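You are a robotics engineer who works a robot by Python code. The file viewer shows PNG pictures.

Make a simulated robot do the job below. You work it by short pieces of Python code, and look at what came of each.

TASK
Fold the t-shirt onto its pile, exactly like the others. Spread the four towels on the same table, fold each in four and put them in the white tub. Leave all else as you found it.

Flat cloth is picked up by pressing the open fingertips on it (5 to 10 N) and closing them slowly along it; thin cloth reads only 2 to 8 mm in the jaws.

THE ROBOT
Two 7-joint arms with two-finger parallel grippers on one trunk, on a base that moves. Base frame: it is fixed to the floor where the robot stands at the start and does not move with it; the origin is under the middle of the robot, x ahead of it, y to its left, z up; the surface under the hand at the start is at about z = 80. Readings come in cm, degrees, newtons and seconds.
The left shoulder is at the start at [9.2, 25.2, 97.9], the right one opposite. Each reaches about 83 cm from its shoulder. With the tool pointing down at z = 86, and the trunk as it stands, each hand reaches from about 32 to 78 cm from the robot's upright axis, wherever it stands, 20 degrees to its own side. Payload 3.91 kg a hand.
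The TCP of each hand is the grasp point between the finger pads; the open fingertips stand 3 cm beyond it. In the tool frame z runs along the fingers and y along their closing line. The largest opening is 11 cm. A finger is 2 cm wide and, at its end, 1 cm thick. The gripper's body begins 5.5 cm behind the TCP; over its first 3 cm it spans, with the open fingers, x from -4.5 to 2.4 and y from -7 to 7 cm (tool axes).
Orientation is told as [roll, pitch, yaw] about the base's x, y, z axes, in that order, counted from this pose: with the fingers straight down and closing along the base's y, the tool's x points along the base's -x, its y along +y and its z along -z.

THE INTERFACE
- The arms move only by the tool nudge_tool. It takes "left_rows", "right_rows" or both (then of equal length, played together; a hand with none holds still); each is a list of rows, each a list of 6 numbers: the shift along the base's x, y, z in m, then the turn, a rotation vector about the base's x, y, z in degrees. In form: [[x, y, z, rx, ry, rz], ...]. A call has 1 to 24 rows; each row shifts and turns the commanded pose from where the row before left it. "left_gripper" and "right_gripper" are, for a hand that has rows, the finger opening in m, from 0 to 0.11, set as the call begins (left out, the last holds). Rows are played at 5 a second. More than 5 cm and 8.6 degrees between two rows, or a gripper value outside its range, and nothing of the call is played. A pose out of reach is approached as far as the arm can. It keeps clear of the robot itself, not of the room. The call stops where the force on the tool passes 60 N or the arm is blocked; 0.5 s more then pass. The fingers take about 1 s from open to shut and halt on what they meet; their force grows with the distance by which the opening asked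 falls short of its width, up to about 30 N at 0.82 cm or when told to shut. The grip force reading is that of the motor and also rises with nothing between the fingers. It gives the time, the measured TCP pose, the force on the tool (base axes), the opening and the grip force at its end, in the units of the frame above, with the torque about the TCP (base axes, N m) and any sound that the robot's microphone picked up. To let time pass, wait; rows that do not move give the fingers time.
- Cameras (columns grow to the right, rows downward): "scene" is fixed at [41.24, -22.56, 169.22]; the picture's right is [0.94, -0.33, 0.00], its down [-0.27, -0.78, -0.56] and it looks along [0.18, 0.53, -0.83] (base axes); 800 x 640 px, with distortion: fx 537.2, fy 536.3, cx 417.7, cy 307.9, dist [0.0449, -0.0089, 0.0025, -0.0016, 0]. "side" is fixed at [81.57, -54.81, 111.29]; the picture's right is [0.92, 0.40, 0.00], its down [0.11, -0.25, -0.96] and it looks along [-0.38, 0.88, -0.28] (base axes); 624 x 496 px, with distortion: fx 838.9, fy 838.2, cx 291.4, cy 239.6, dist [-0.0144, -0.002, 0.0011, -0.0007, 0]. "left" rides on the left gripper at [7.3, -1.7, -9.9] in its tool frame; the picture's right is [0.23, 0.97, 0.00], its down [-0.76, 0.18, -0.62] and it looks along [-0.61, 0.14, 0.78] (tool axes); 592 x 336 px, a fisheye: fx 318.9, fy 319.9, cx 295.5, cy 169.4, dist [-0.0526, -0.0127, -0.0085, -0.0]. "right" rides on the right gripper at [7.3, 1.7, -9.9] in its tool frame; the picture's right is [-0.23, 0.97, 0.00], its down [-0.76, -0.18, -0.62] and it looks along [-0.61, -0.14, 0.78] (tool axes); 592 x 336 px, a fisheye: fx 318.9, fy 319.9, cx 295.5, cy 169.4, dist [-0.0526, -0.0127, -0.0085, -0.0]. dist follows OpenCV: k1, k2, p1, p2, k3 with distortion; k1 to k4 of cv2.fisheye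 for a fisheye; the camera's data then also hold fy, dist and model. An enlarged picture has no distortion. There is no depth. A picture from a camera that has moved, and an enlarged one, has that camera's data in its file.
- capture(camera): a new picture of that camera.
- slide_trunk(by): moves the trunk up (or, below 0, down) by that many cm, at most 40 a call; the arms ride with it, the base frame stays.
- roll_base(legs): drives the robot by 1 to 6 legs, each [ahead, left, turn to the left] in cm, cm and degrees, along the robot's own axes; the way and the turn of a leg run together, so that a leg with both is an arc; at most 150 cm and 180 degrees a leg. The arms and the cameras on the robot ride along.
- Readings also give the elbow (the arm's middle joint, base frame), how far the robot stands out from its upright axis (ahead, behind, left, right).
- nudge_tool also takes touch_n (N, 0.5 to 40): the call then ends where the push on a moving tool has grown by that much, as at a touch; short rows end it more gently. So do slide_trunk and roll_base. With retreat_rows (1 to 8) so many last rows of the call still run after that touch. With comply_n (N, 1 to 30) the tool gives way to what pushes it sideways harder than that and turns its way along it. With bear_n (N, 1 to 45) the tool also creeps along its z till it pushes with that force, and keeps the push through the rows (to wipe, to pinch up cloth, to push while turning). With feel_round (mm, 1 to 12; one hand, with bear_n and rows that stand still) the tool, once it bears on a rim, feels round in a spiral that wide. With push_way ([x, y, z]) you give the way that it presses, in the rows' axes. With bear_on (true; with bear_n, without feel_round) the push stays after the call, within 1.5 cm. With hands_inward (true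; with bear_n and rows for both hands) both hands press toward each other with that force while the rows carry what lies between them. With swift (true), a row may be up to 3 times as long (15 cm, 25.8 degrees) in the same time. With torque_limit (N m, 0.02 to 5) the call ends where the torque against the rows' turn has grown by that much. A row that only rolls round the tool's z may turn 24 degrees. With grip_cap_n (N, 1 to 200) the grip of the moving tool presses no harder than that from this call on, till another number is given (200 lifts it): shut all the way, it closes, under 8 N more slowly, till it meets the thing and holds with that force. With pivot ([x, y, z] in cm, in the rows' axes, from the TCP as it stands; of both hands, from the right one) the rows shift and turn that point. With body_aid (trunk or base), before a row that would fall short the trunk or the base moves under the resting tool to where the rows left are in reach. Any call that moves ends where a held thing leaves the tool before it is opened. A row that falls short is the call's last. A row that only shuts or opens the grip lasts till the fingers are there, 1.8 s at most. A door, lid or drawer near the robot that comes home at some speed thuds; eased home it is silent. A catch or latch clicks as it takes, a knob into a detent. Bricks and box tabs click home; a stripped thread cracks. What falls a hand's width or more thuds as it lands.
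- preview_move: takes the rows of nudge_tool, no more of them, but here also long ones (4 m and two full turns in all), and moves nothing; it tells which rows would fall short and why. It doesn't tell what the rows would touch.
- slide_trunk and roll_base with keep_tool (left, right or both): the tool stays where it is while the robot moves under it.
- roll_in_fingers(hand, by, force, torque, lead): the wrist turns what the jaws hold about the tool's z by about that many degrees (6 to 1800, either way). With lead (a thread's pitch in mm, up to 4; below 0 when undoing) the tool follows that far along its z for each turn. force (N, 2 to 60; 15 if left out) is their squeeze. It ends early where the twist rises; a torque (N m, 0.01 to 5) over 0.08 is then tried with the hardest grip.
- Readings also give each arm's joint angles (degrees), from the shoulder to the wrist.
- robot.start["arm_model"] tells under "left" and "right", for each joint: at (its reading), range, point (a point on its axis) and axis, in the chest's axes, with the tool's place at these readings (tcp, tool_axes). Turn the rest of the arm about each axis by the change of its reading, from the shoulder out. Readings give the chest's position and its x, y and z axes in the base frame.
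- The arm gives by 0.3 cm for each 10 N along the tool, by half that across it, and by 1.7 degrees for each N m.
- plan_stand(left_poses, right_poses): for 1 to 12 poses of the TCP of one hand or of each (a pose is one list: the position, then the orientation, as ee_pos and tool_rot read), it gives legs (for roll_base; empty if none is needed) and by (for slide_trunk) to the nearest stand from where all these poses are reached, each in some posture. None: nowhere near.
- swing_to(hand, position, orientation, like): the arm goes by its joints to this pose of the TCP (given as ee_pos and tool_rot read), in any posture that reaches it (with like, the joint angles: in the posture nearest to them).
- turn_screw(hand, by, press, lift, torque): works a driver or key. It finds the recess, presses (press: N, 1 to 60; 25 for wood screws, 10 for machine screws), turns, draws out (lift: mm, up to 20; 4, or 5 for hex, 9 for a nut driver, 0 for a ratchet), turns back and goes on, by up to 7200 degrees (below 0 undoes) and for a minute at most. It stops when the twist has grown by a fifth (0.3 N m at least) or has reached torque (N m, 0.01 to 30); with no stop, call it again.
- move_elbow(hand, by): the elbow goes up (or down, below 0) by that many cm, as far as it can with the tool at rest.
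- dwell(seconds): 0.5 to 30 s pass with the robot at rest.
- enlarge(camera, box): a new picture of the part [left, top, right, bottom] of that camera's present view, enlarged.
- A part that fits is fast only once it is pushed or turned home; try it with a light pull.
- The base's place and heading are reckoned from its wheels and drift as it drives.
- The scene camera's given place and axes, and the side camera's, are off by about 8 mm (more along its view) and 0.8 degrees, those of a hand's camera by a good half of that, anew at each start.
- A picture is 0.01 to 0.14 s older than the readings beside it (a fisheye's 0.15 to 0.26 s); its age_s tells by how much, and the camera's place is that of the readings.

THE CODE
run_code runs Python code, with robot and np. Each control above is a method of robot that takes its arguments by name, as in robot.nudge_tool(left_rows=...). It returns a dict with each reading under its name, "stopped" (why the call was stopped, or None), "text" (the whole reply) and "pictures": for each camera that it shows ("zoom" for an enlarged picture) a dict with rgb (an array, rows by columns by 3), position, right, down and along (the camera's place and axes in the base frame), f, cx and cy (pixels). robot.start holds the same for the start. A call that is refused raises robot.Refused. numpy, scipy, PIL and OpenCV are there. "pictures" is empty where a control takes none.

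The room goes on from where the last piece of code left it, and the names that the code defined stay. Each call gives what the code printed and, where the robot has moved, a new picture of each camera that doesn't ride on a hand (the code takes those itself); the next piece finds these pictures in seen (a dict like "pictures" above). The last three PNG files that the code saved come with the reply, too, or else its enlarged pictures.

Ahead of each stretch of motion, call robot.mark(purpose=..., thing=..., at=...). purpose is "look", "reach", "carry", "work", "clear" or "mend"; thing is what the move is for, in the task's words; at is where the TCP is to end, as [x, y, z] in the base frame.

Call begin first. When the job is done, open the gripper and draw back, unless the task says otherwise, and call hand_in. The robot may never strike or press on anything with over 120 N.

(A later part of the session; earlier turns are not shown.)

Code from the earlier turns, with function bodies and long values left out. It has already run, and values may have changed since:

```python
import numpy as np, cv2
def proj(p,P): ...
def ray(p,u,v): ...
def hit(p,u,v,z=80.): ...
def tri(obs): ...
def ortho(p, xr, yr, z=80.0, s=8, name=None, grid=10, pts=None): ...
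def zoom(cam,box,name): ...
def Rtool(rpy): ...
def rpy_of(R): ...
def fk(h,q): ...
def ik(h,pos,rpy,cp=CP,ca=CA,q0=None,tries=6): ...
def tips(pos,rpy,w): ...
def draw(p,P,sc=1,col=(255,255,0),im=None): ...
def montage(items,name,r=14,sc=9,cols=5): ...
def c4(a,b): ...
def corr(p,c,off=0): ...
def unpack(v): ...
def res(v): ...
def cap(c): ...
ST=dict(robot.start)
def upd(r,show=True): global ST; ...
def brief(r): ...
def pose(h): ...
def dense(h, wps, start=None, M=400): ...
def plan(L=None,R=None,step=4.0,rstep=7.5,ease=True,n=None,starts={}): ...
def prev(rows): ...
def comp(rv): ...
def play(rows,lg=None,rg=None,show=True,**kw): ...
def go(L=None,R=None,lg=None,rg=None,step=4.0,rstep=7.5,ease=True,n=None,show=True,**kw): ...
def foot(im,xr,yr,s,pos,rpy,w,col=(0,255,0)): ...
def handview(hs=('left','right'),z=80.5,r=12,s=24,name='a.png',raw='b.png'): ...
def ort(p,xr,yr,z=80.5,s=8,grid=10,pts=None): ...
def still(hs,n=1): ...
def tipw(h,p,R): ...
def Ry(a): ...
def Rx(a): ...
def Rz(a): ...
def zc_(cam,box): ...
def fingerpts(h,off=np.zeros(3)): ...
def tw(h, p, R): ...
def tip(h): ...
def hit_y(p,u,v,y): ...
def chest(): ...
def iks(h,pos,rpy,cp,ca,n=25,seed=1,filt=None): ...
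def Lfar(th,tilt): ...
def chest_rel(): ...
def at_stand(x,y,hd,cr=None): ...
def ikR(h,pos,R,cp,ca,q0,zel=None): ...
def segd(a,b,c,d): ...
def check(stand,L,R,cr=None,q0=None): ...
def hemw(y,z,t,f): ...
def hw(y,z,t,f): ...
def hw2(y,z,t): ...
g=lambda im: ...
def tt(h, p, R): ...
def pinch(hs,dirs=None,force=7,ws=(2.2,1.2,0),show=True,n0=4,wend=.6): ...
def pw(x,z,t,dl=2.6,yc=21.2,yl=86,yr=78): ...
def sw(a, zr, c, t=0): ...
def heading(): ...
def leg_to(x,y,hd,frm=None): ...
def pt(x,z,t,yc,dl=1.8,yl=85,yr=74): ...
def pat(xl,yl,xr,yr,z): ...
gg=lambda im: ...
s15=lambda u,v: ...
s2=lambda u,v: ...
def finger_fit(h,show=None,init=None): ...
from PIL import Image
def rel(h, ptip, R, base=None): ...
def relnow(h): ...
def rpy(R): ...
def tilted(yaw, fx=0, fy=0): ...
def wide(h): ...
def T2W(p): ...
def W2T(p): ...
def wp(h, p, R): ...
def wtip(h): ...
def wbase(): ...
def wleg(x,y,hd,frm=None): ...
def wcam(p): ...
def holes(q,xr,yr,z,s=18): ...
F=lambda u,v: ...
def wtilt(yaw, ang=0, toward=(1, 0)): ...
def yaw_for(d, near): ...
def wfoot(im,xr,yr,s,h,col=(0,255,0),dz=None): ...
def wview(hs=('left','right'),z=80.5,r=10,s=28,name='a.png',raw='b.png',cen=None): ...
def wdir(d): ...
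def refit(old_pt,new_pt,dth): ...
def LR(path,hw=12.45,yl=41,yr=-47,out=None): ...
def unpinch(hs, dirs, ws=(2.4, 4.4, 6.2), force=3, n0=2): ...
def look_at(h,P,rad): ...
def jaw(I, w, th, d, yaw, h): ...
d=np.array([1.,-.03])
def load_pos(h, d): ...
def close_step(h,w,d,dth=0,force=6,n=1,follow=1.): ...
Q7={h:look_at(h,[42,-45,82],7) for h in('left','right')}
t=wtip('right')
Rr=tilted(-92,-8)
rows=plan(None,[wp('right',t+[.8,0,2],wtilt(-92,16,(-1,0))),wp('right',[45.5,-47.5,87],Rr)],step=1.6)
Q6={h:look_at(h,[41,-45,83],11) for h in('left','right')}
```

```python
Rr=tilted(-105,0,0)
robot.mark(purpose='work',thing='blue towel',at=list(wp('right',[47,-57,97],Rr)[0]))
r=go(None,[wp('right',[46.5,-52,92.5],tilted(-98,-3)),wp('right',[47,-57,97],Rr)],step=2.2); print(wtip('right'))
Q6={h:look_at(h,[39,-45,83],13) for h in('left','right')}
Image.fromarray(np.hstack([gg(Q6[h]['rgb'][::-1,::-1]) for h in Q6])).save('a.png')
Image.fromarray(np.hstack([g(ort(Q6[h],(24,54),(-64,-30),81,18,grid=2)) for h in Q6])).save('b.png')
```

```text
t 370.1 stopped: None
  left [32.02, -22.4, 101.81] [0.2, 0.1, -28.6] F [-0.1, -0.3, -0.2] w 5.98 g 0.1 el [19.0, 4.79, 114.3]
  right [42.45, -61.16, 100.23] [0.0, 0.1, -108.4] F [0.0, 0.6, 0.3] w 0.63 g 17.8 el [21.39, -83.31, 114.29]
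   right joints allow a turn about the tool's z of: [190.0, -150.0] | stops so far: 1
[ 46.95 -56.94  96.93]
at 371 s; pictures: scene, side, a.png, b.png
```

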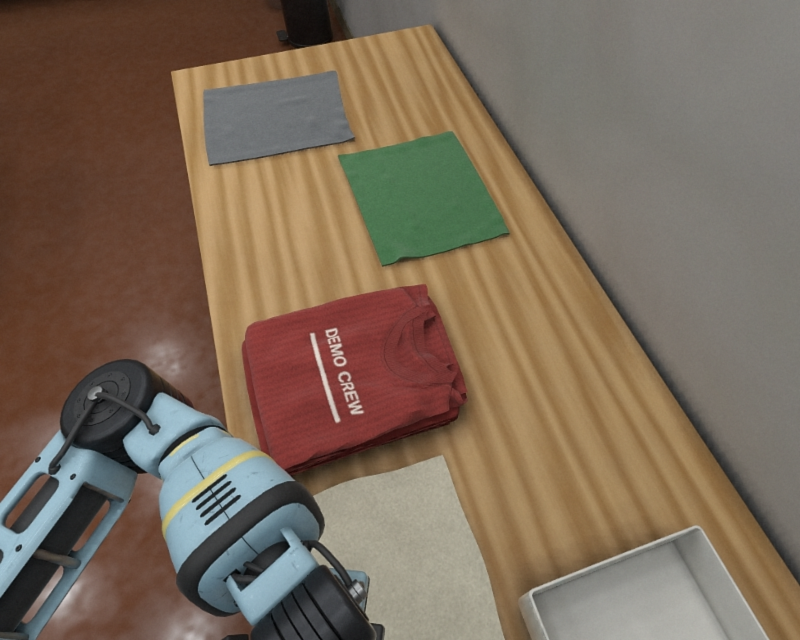

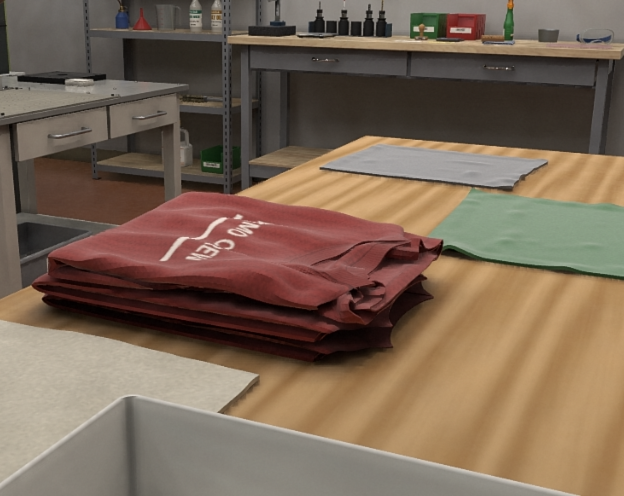

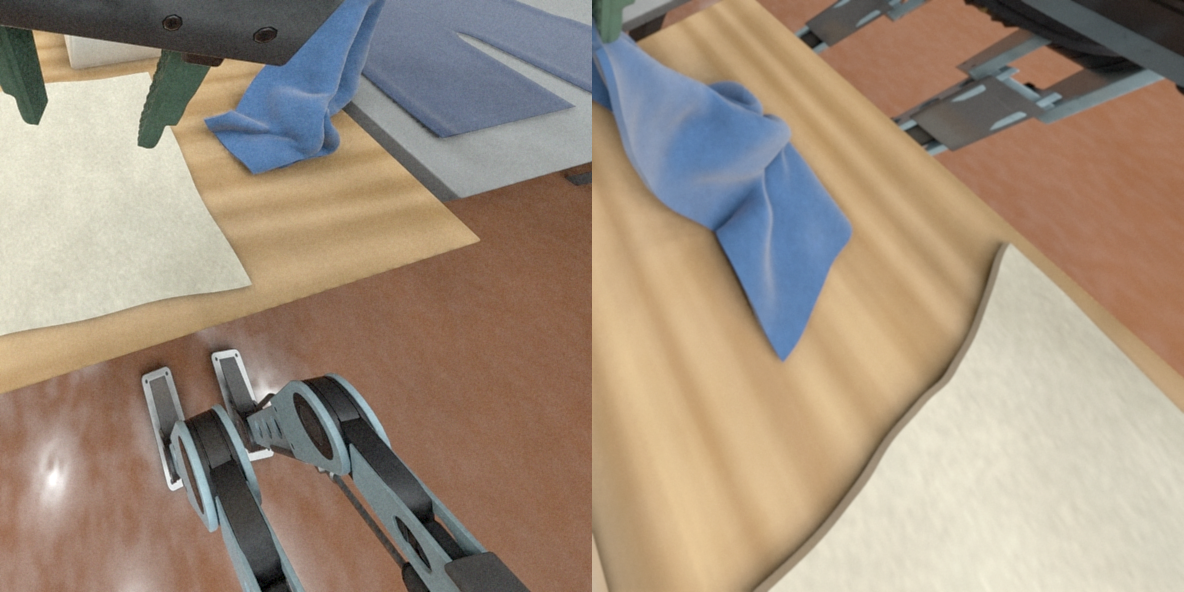

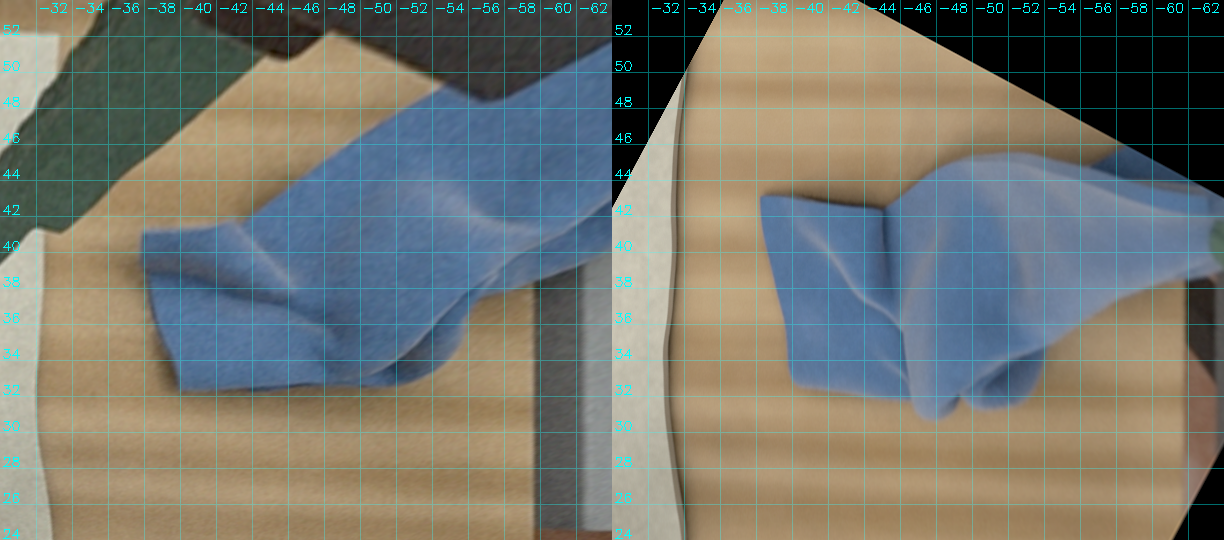

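```python
Q7={h:look_at(h,[38,-42,81],7) for h in('left','right')}
Image.fromarray(np.hstack([gg(Q7[h]['rgb'][::-1,::-1]) for h in Q7])).save('a.png')
print(tri([(Q6['left'],591-204,591-117),(Q6['right'],591-(784-592),591-359)]))
print(tri([(Q6['left'],591-251,591-174),(Q6['right'],591-(850-592),591-235)]))
```

```text
(array([ 42.26, -38.28,  80.36]), [0.6005480803853247, 0.6006099752701662])
(array([ 32.69, -39.84,  80.49]), [0.3063969132532163, 0.3064206481504678])
at 371 s; pictures: a.png
```

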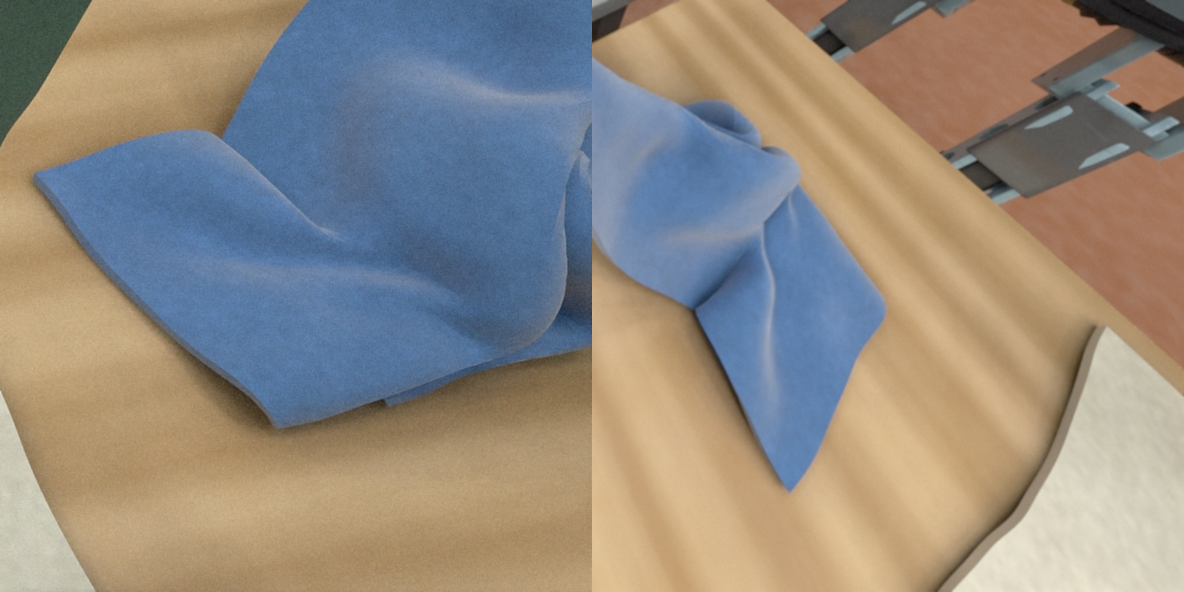

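```python
bC=np.array([-.33,-.944]); yl=yaw_for(bC,-20); Rl=wtilt(yl,2,bC)
C2=np.array([41.8,-38.2]); c=C2+4.3*bC
L=[wp('left',[38,-34,91],Rl),wp('left',[*c,85],Rl)]
rows=plan(L,None,step=3.2); r=prev(rows)
if 'every row' in r['text']:
    robot.mark(purpose='reach',thing='blue towel',at=list(wp('left',[*c,80.5],Rl)[0]))
    play(rows,lg=5.5)
    P=wview(('left',),z=80.4,r=10,s=30)
```

```text
preview: every row is in reach
t 373.7 stopped: None
  left [36.87, -45.92, 87.79] [-2.2, 0.0, -23.0] F [-0.3, -0.6, -0.1] w 5.49 g 0.0 el [28.51, -15.7, 107.51]
  right [42.45, -61.15, 100.25] [0.0, 0.1, -108.7] F [0.2, 0.2, 0.5] w 0.63 g 17.5 el [21.5, -83.31, 114.3]
   left joints allow a turn about the tool's z of: [220.0, -120.0] | stops so far: 1
at 374 s; pictures: scene, side, a.png, b.png
```

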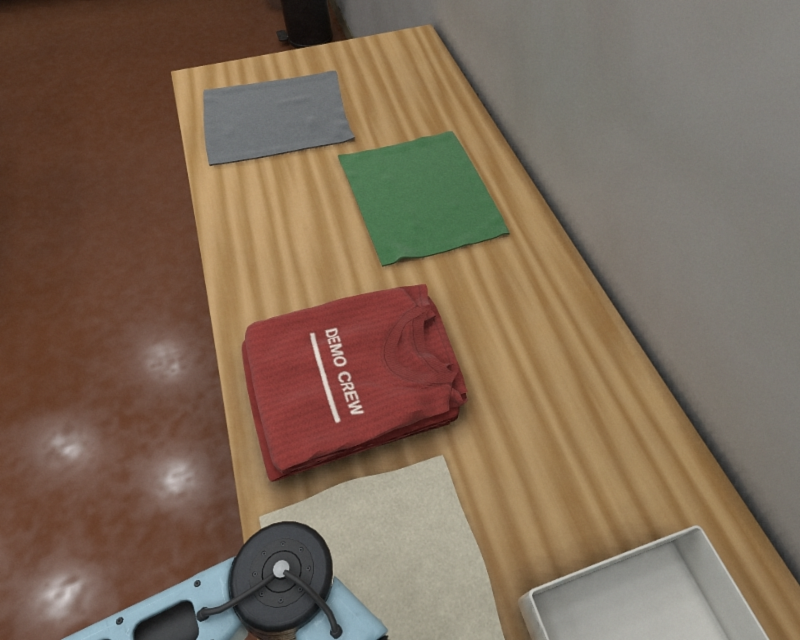

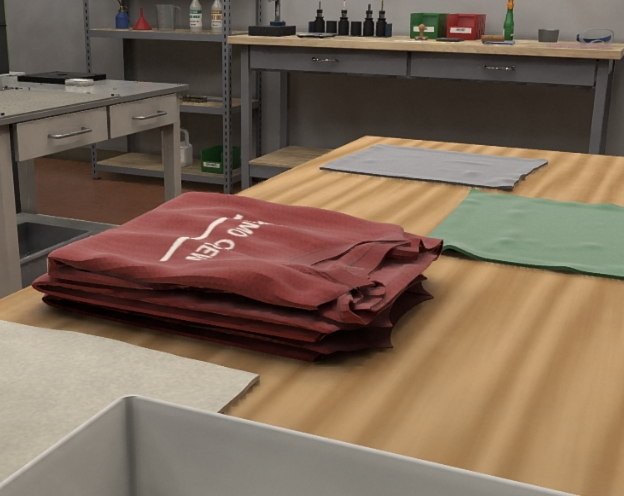

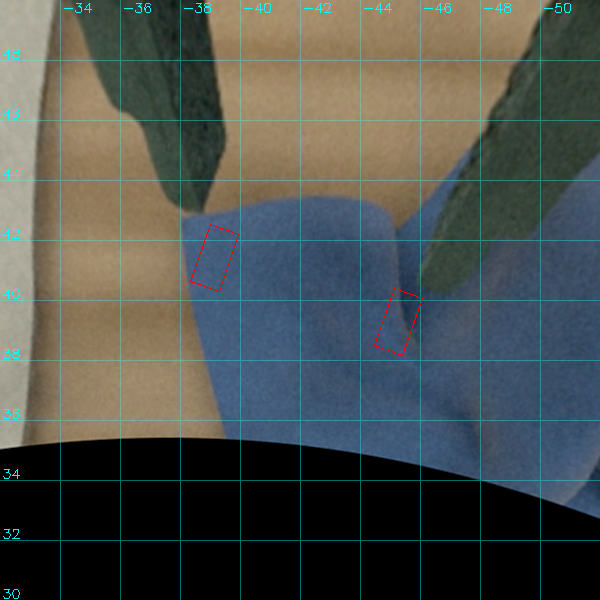

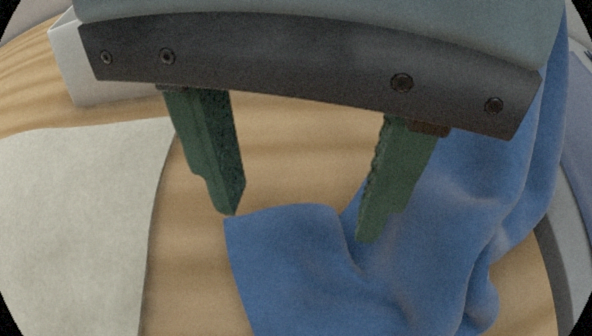

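```python
c=wtip('left')[:2]+[.55,0]
go([wp('left',[*c,80.65],Rl)],None,step=2,show=False); play(still(['left'],2),bear_n=7,show=False)
print(wtip('left'),ST['left_ft_force'],load_pos('left',-bC))
lp=load_pos('left',-bC)
if abs(wtip('left')[2]-80.45)<.4:
    for w in(4.1,2.8,1.6): close_step('left',w,-bC,0,force=7)
    close_step('left',0,-bC,0,force=7,n=3)
Q7={h:look_at(h,[40,-43,81],7) for h in('left','right')}
Image.fromarray(np.hstack([gg(Q7[h]['rgb'][::-1,::-1]) for h in Q7])).save('a.png')
```

```text
[ 41.  -42.3  80.5] [-0.1, -0.2, 5.9] 0.1312630055491543
left 4.1 [ 40.77 -42.91  80.47] w 4.08 F [0.6, 0.4, 5.1] load at -0.3 g 0.0
left 2.8 [ 40.55 -43.47  80.45] w 2.57 F [1.1, 0.4, 5.9] load at 0.1 g 0.1
left 1.6 [ 40.44 -43.96  80.45] w 1.63 F [0.5, 1.6, 6.9] load at 0.8 g 1.8
left 0 [ 40.21 -44.43  80.49] w 0.82 F [-0.3, -0.2, 6.6] load at 1.4 g 22.2
at 379 s; pictures: scene, side, a.png
```

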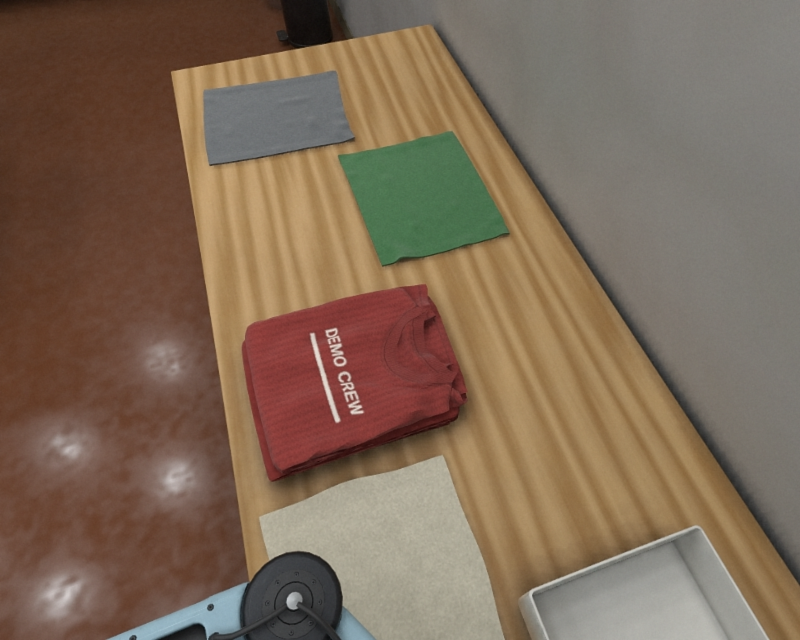

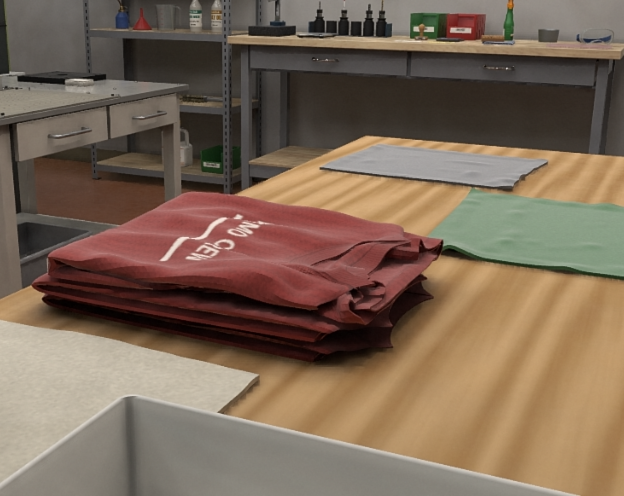

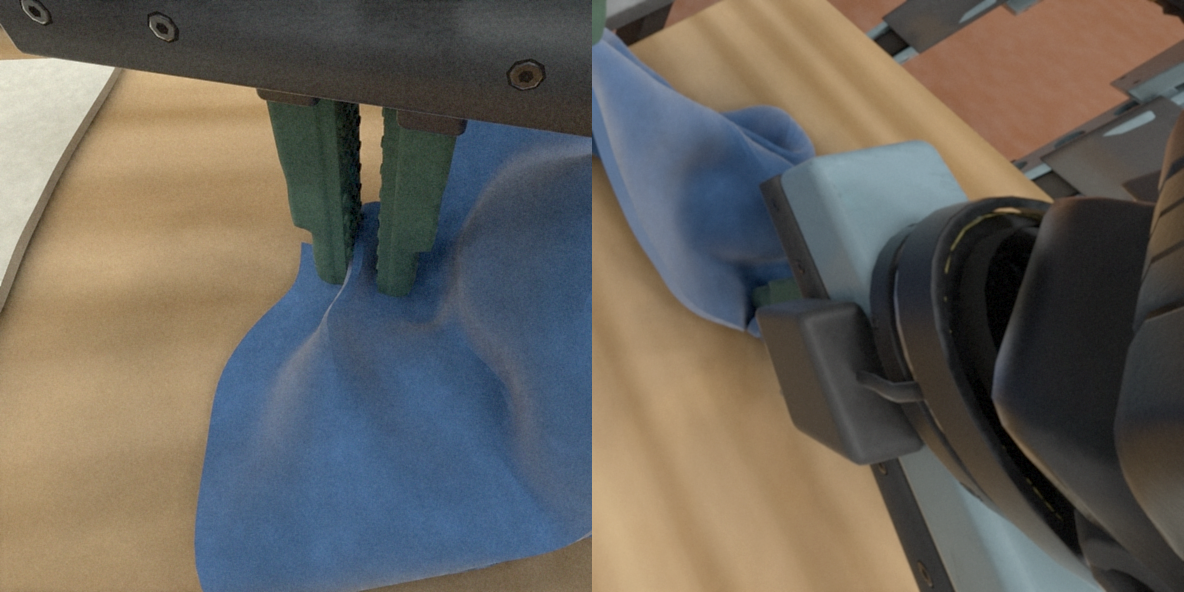

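```python
L=[wp('left',[40.5,-42.5,85],wtilt(-19,0)),wp('left',[40,-35,99],tilted(-18,0)),wp('left',[36,-32,109],tilted(-17,0)),wp('left',[31,-31.5,117],tilted(-16,0))]
R=[wp('right',[46.8,-57,97.5],tilted(-108,0)),wp('right',[43,-57,103],tilted(-124,0)),wp('right',[37,-55.5,110],tilted(-138,0)),wp('right',[31,-55.3,117],tilted(-150,0))]
rows=plan(L,R,step=2.8); r=prev(rows)
if 'every row' in r['text']:
    robot.mark(purpose='carry',thing='blue towel',at=list(W2T([23,61,120])))
    r=play(rows); print(wtip('left'),wtip('right'))
    Image.fromarray(np.hstack([gg(wide(h)['rgb'][::-1,::-1]) for h in('left','right')])).save('a.png')
```

```text
preview: every row is in reach
t 382.7 stopped: None
  left [28.14, -34.79, 119.52] [0.0, 0.0, -20.0] F [-0.1, -2.9, -0.3] w 0.65 g 17.2 el [22.61, -6.18, 128.3]
  right [26.62, -58.45, 120.32] [-0.1, 0.2, -153.8] F [0.4, 3.0, 0.4] w 0.65 g 17.1 el [15.5, -85.5, 129.33]
   left joints allow a turn about the tool's z of: [240.0, -120.0] | right joints allow a turn about the tool's z of: [130.0, -220.0] | stops so far: 1
[ 30.96 -31.56 116.72] [ 30.98 -55.26 117.02]
at 383 s; pictures: scene, side, a.png
```

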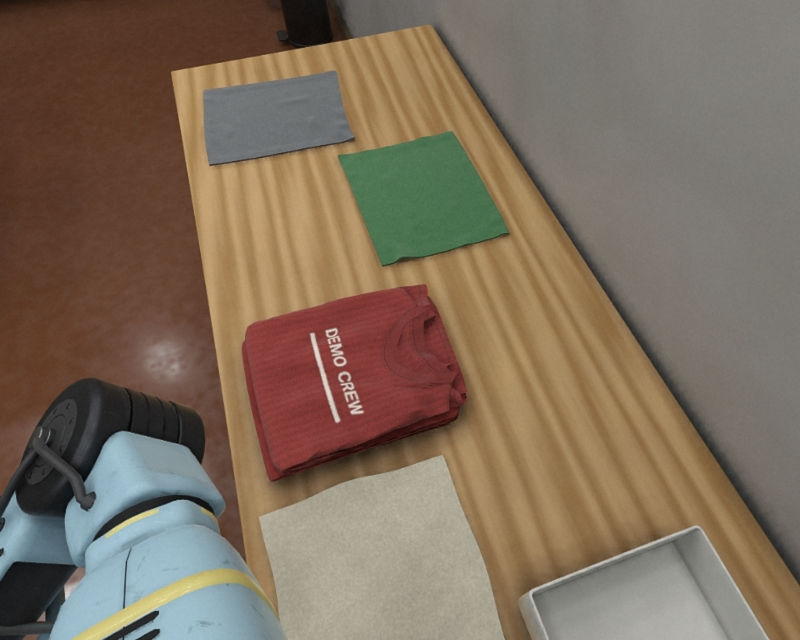

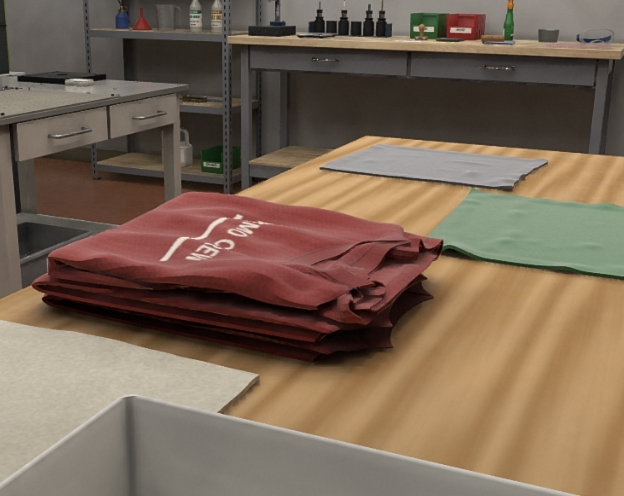

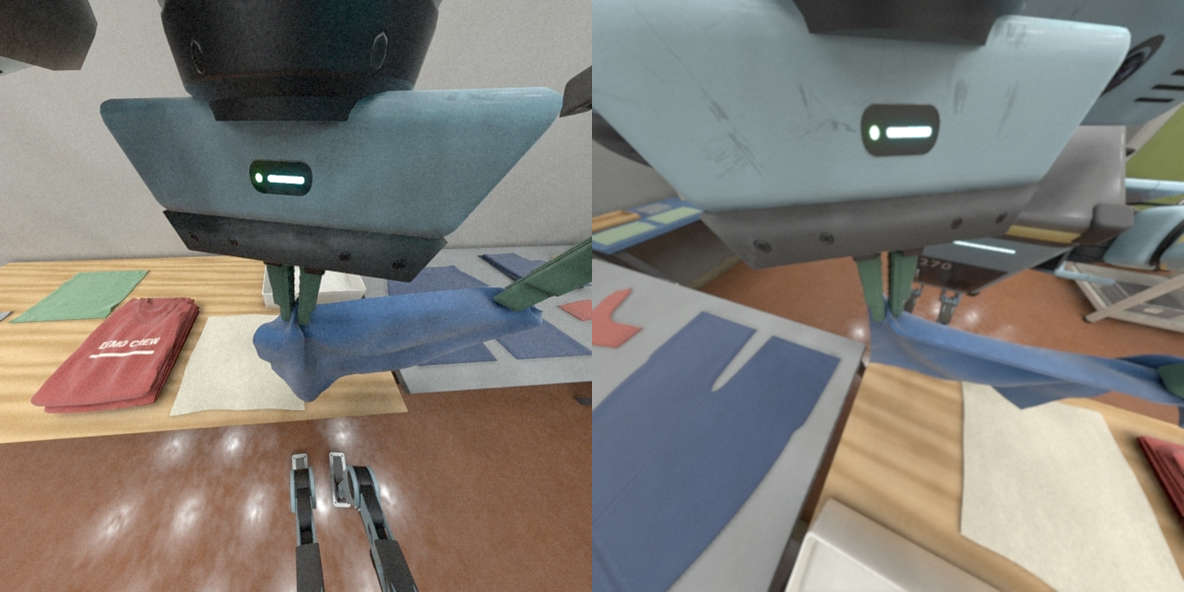

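```python
W={h:wcam(wide(h)) for h in('left','right')}
print(tri([(W['left'],591-305,591-402),(W['right'],591-430,591-408)]))
d_=ray(W['right'],591-50,591-222); Pq=W['right']['position']+d_*150
q=look_at('right',Pq,30); 
Q7={h:look_at(h,[31,-40,92],14) for h in('left','right')}
Image.fromarray(np.hstack([g(q['rgb'][::-1,::-1])]+[gg(Q7[h]['rgb'][::-1,::-1]) for h in Q7])).save('a.png')
print(hit(W['right'],591-50,591-222,80))
```

```text
(array([ 27.92, -31.66,  98.45]), [4.1747200086902305, 4.174858426078224])
[ -12.97 -266.24   80.  ]
at 388 s; pictures: a.png
```

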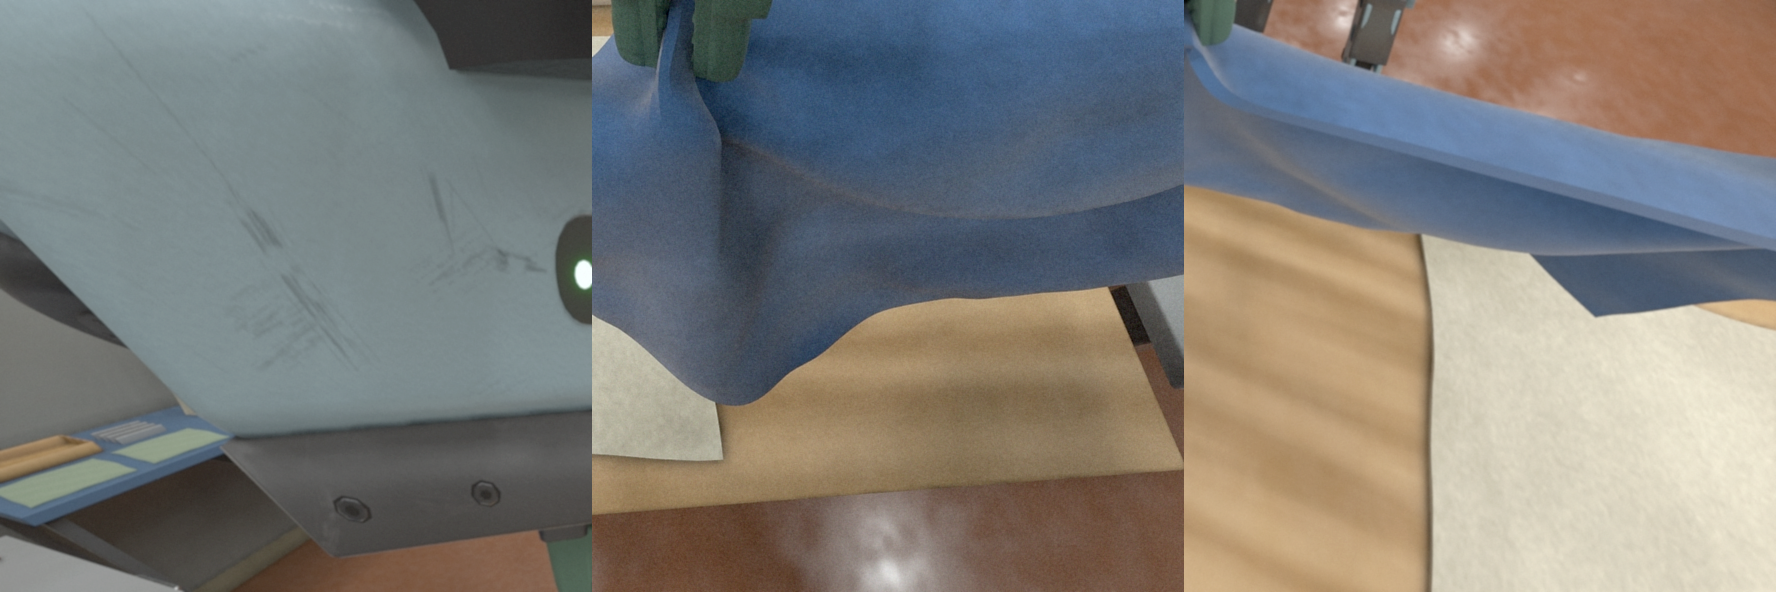

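```python
l1=wleg(-22,-15,0); l2=wleg(-17,60,0,frm=(-22,-15,0))
r=upd(robot.roll_base(legs=[l1,l2])); print(wbase())
ims=[]
for h in('left','right'):
    p=wcam(wide(h)); ims.append(g(ort(p,(10,100),(0,130),80,6,grid=10)))
Image.fromarray(np.hstack(ims)).save('a.png')
```

```text
t 398.9 stopped: None
  left [28.47, 66.83, 119.53] [0.0, 0.0, -20.6] F [-0.3, -3.1, 0.0] w 0.65 g 17.2 el [23.19, 95.5, 128.3]
  right [26.75, 43.15, 120.27] [-0.1, 0.1, -154.3] F [0.4, 2.9, 0.3] w 0.65 g 16.9 el [15.29, 16.31, 129.29]
   stops so far: 1
[-16.04  58.94  -2.18]
at 400 s; pictures: scene, side, a.png
```

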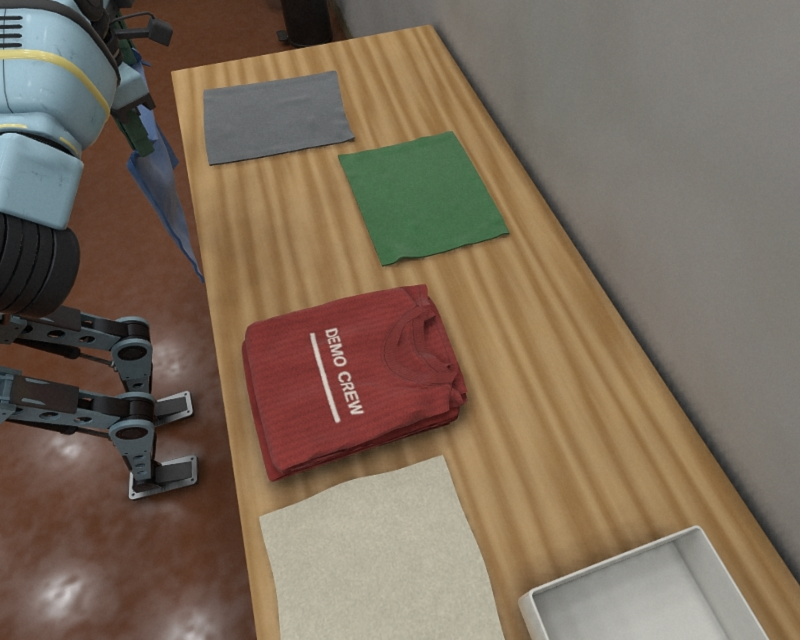

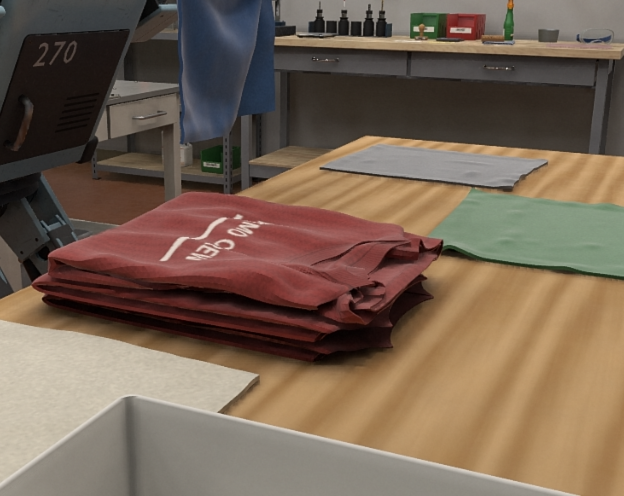

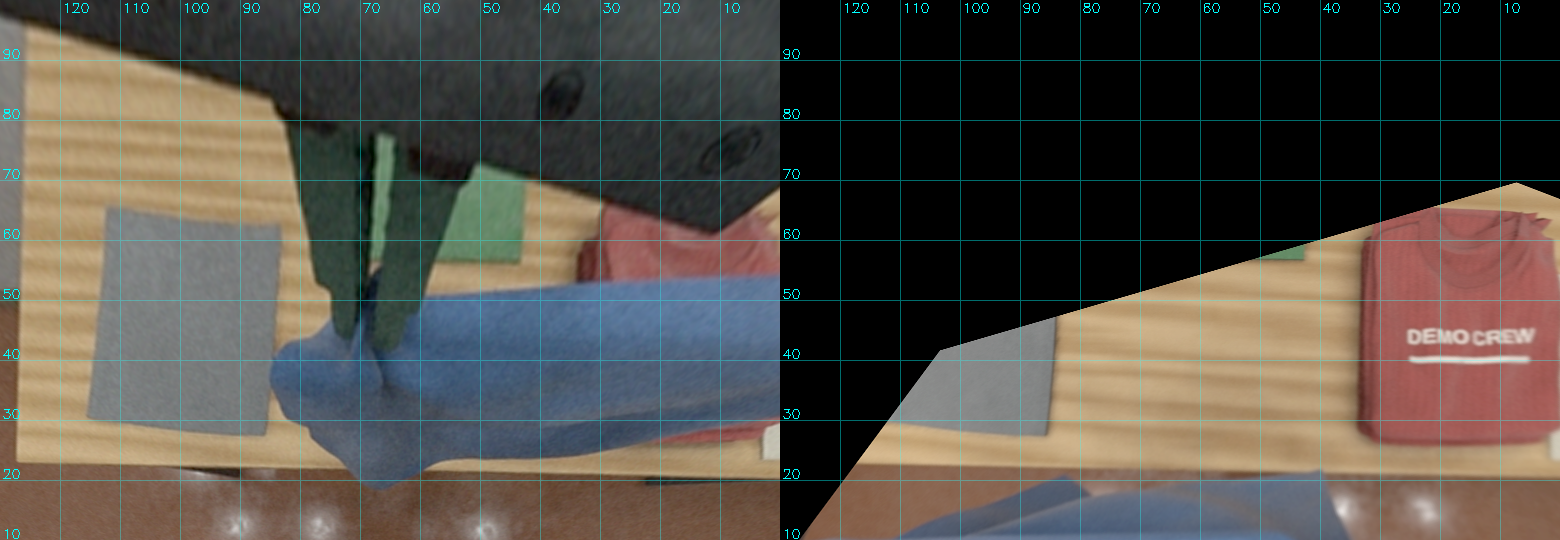

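```python
refit([23.2,127.2],[20.4,127.1],1.3); print(wbase(),wtip('left'),wtip('right'))
ps=cap('scene'); pd=cap('side')
print(tri([(ps,203,282),(pd,181,143)]),tri([(ps,178,162),(pd,274,111)]))
q=zc_('side',[150,0,310,160]); q2=zc_('scene',[100,90,260,300])
Image.fromarray(np.hstack([gg(q['rgb']),cv2.resize(gg(q2['rgb']),(int(q2['rgb'].shape[1]*q['rgb'].shape[0]/q2['rgb'].shape[0]),q['rgb'].shape[0]))])).save('a.png')
```

```text
[-17.28  57.97  -0.88] [ 23.19  69.82 116.73] [ 23.56  46.09 116.97]
(array([22.96, 42.46, 91.45]), [0.03408389480025189, 0.033094658929446984]) (array([21.81, 74.69, 91.89]), [0.0545469231694476, 0.053821073915839984])
at 401 s; pictures: a.png
```

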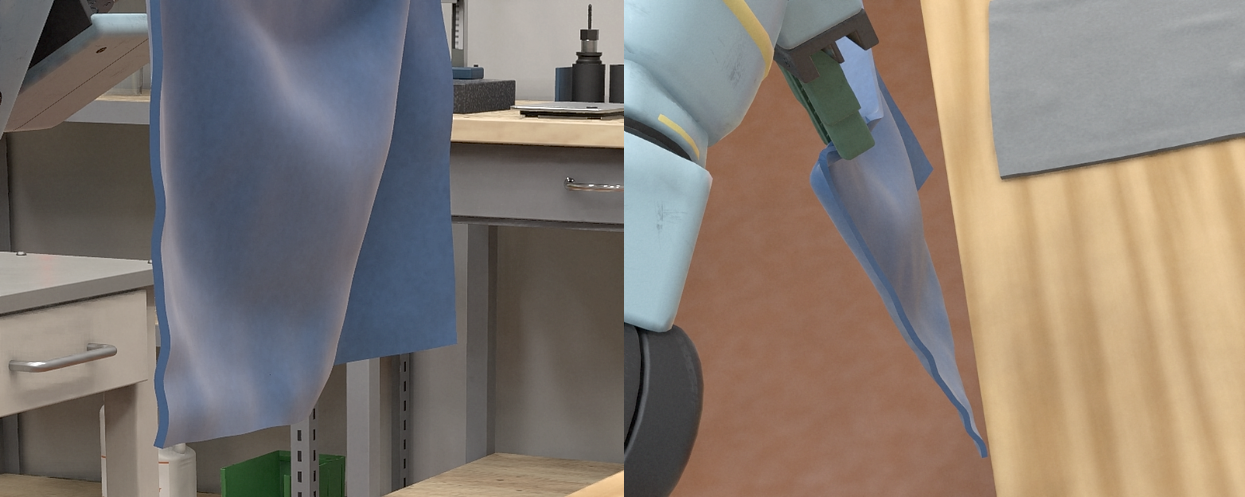

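```python
yc=59.6
path=[(24,yc-.5,109,0),(27.5,yc,103.8,2),(35.5,yc,95.5,6),(45,yc,86.5,8),(50,yc,82.6,5)]
L,R=LR(path,hw=11.65,yl=-16,yr=-150,out=[0,0,0,3,6])
rows=plan(L,R,step=2.8); r=prev(rows)
if 'every row' in r['text']:
    robot.mark(purpose='work',thing='blue towel',at=list(L[-1][0]))
    r=play(rows); print(wtip('left'),wtip('right'))
    ps=cap('scene'); Image.fromarray(g(ort(ps,(15,65),(32,90),80.5,12,grid=10))).save('a.png')
    q=zc_('side',[230,120,480,260]); Image.fromarray(g(q['rgb'])).save('c.png')
    Image.fromarray(np.hstack([g(cap(h)['rgb'][::-1,::-1]) for h in('left','right')])).save('b.png')
```

```text
preview: every row is in reach
t 404.7 stopped: None
  left [54.96, 65.61, 85.35] [6.9, -3.0, -21.4] F [-0.1, -1.6, -0.4] w 0.63 g 16.7 el [29.59, 82.81, 109.88]
  right [53.04, 43.13, 85.85] [7.3, 1.2, -154.8] F [0.5, 0.9, 0.4] w 0.63 g 17.4 el [24.29, 31.91, 109.91]
   left joints allow a turn about the tool's z of: [190.0, -140.0] | right joints allow a turn about the tool's z of: [160.0, -180.0] | stops so far: 1
[49.94 71.22 82.58] [49.99 48.06 82.57]
at 405 s; pictures: scene, side, a.png, c.png, b.png
```

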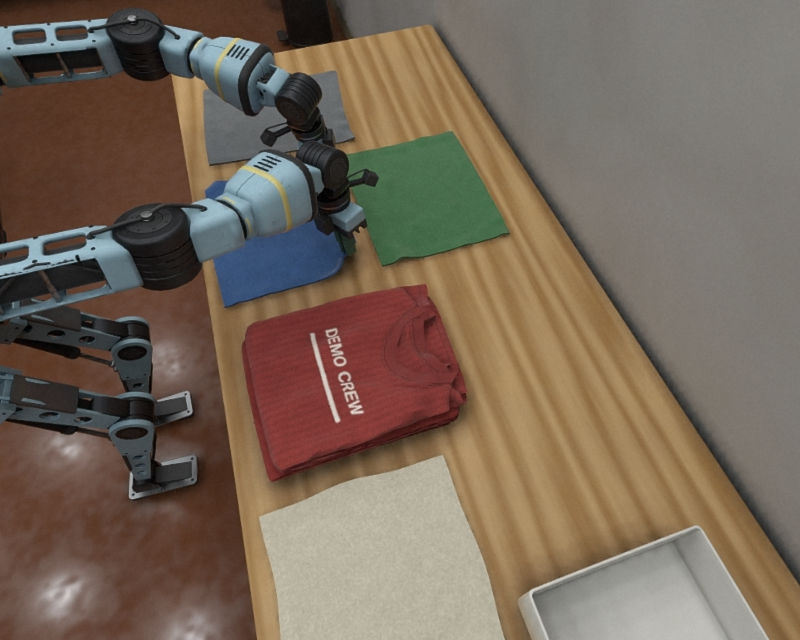

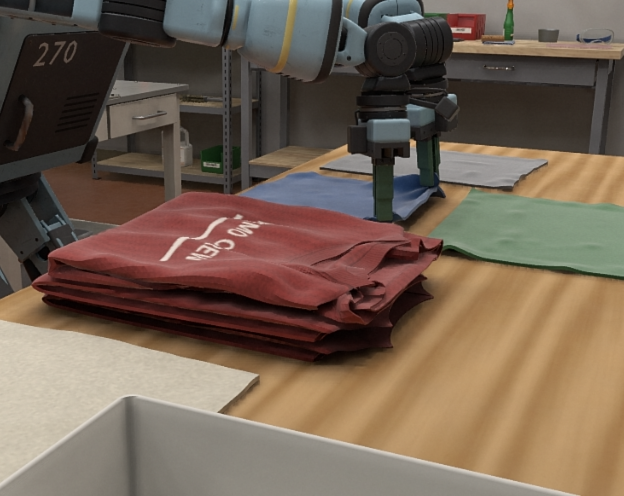

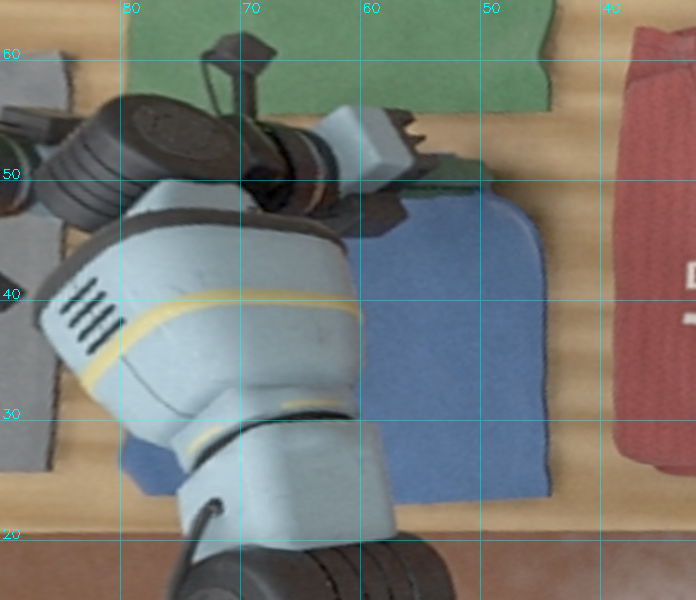

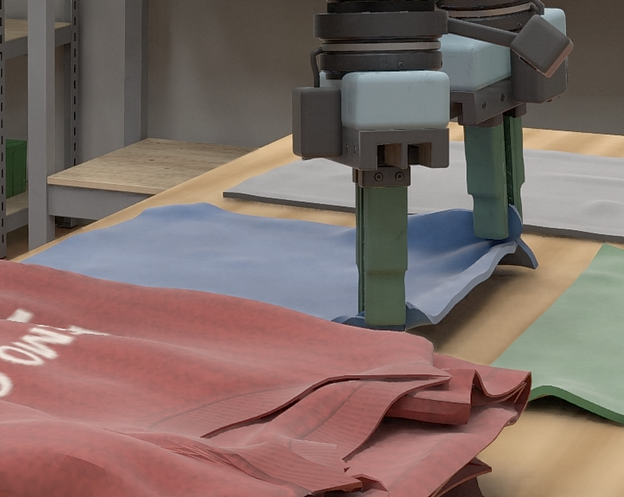

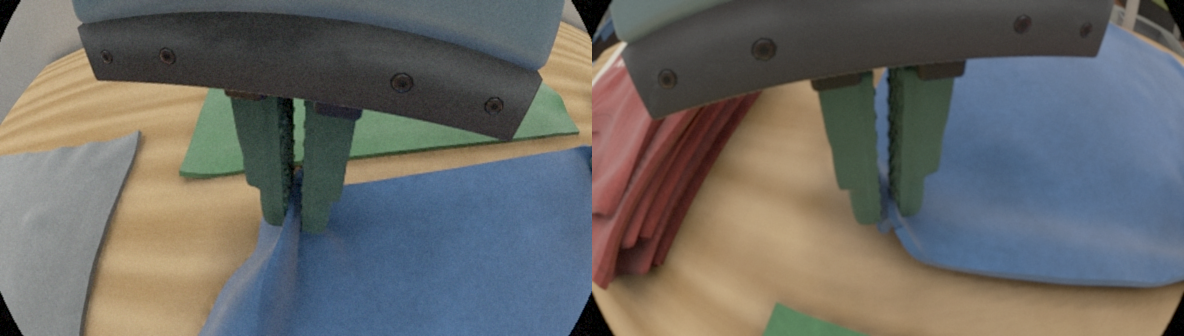

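```python
L,R=LR([(50.4,yc,80.6,0)],hw=11.65,yl=-16,yr=-150); R=[wp('right',[50.4,yc-11.65,81.6],tilted(-150,3,-4))]
go(L,R,step=1.2,show=False)
play(still(['left'],2),bear_n=3,show=False); print(wtip('left'),load_pos('left',(.27,.96)))
for w in(2.6,4.8,6.8):
    rows={}
    for h,dv in(('left',(.27,.96)),('right',(.5,-.87))):
        d=np.zeros(6); d[:2]=wdir(dv)*max(0,w-ST[h+'_grip_width'])/200; rows[h]=np.array([d,np.zeros(6)])
    play(rows,lg=w,rg=w,show=False); print(ST['left_ft_force'],ST['right_ft_force'])
tl,tr=wtip('left'),wtip('right')
L=[wp('left',tl+[0,.3,3],tilted(-16,0)),wp('left',[46,77,89],tilted(-12,0)),wp('left',[40,79,94],tilted(-10,0))]
R=[wp('right',tr+[0,-.3,3],tilted(-150,0)),wp('right',[48,44,91],tilted(-140,0)),wp('right',[44,42,96],tilted(-125,0))]
robot.mark(purpose='clear',thing='blue towel',at=list(L[-1][0]))
go(L,R,step=3.2)
ps=cap('scene'); ims=[g(ort(ps,(15,65),(32,90),80.5,9,grid=10))]
for h in('left','right'): ims.append(g(ort(wcam(wide(h)),(15,65),(32,90),80.5,9,grid=10)))
Image.fromarray(np.hstack(ims)).save('a.png')
q=zc_('side',[230,120,480,260]); Image.fromarray(g(q['rgb'])).save('c.png')
```

```text
[50.4  71.28 80.74] 4.603471054945649
[0.1, -0.8, 0.9] [0.1, 0.1, 0.5]
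[-0.1, -0.5, 1.2] [0.3, 0.1, 0.9]
[-0.4, -0.5, 0.6] [0.0, 0.2, 0.1]
t 411.2 stopped: None
  left [45.94, 74.53, 96.81] [0.1, 0.1, -15.1] F [0.0, -0.7, 0.2] w 6.83 g 0.1 el [26.01, 97.99, 115.5]
  right [46.68, 37.4, 99.3] [0.3, 0.2, -129.9] F [0.3, -0.3, 0.8] w 6.83 g 0.1 el [21.5, 19.52, 117.3]
   left joints allow a turn about the tool's z of: [210.0, -130.0] | right joints allow a turn about the tool's z of: [180.0, -160.0] | stops so far: 1
at 411 s; pictures: scene, side, a.png, c.png
```

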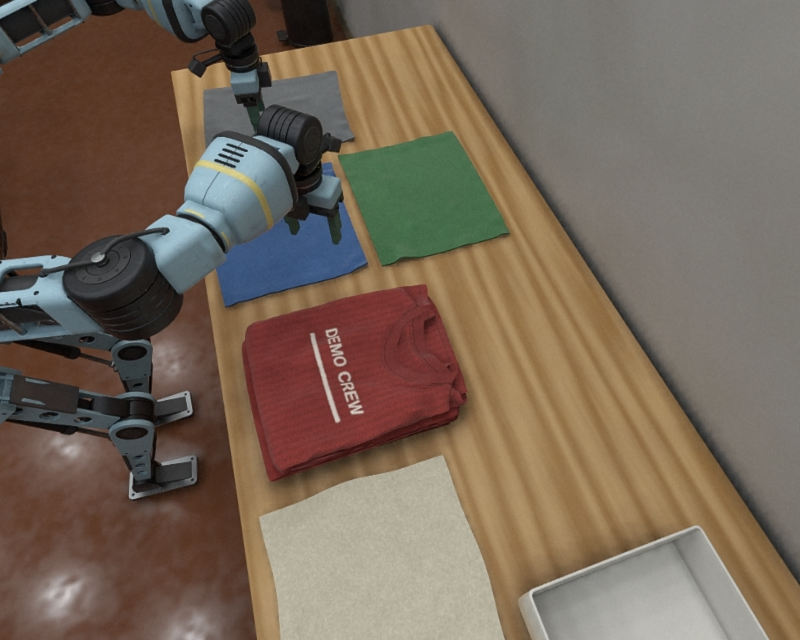

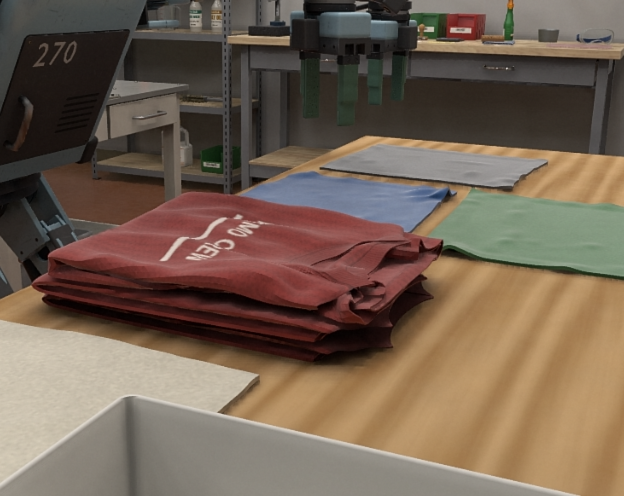

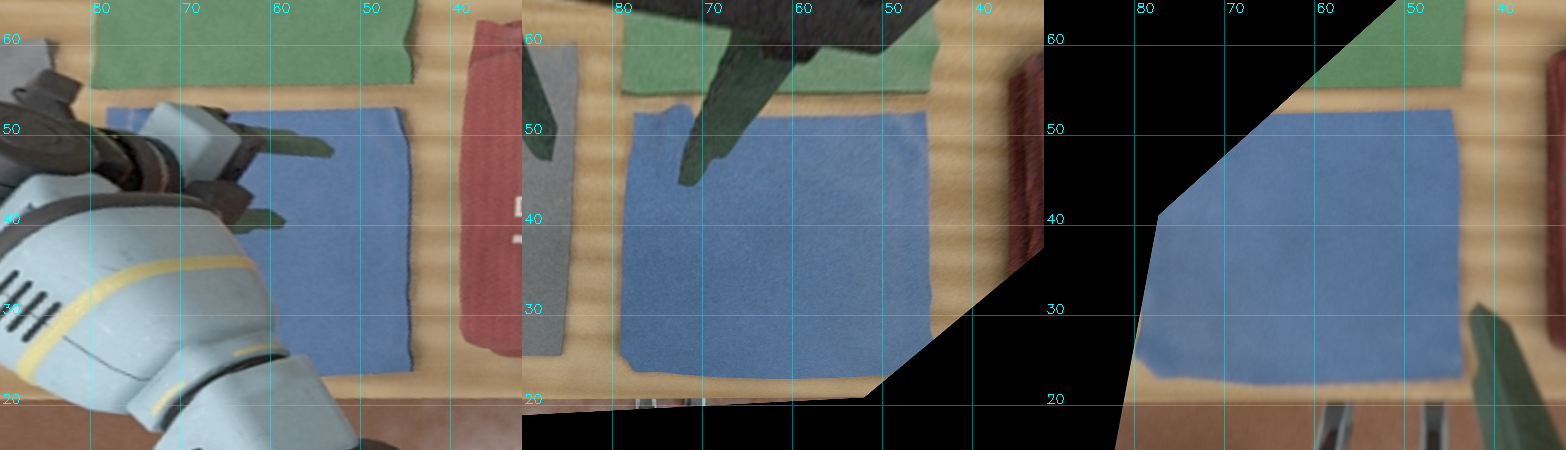

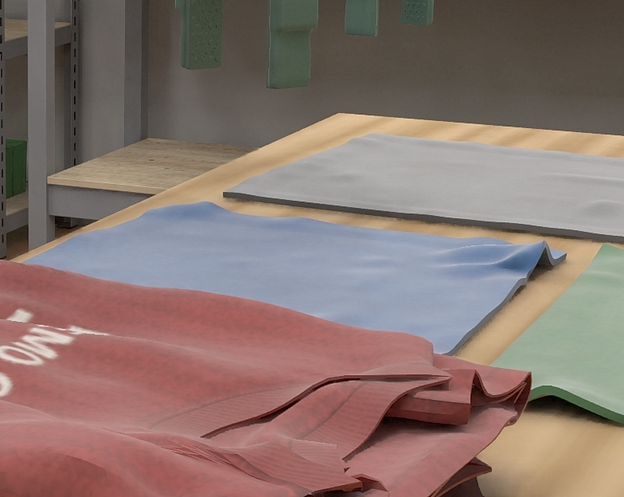

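```python
q1=look_at('left',[25,77,80.5],5); q2=look_at('right',[25,77,80.5],5); q3=zc_('side',[270,155,340,200]); q4=look_at('left',[50,74,81],6)
Image.fromarray(np.vstack([np.hstack([gg(q1['rgb'][::-1,::-1]),gg(q2['rgb'][::-1,::-1])]),np.hstack([cv2.resize(gg(q3['rgb']),(592,592)),gg(q4['rgb'][::-1,::-1])])])).save('a.png')
```

```text
at 411 s; pictures: a.png
```

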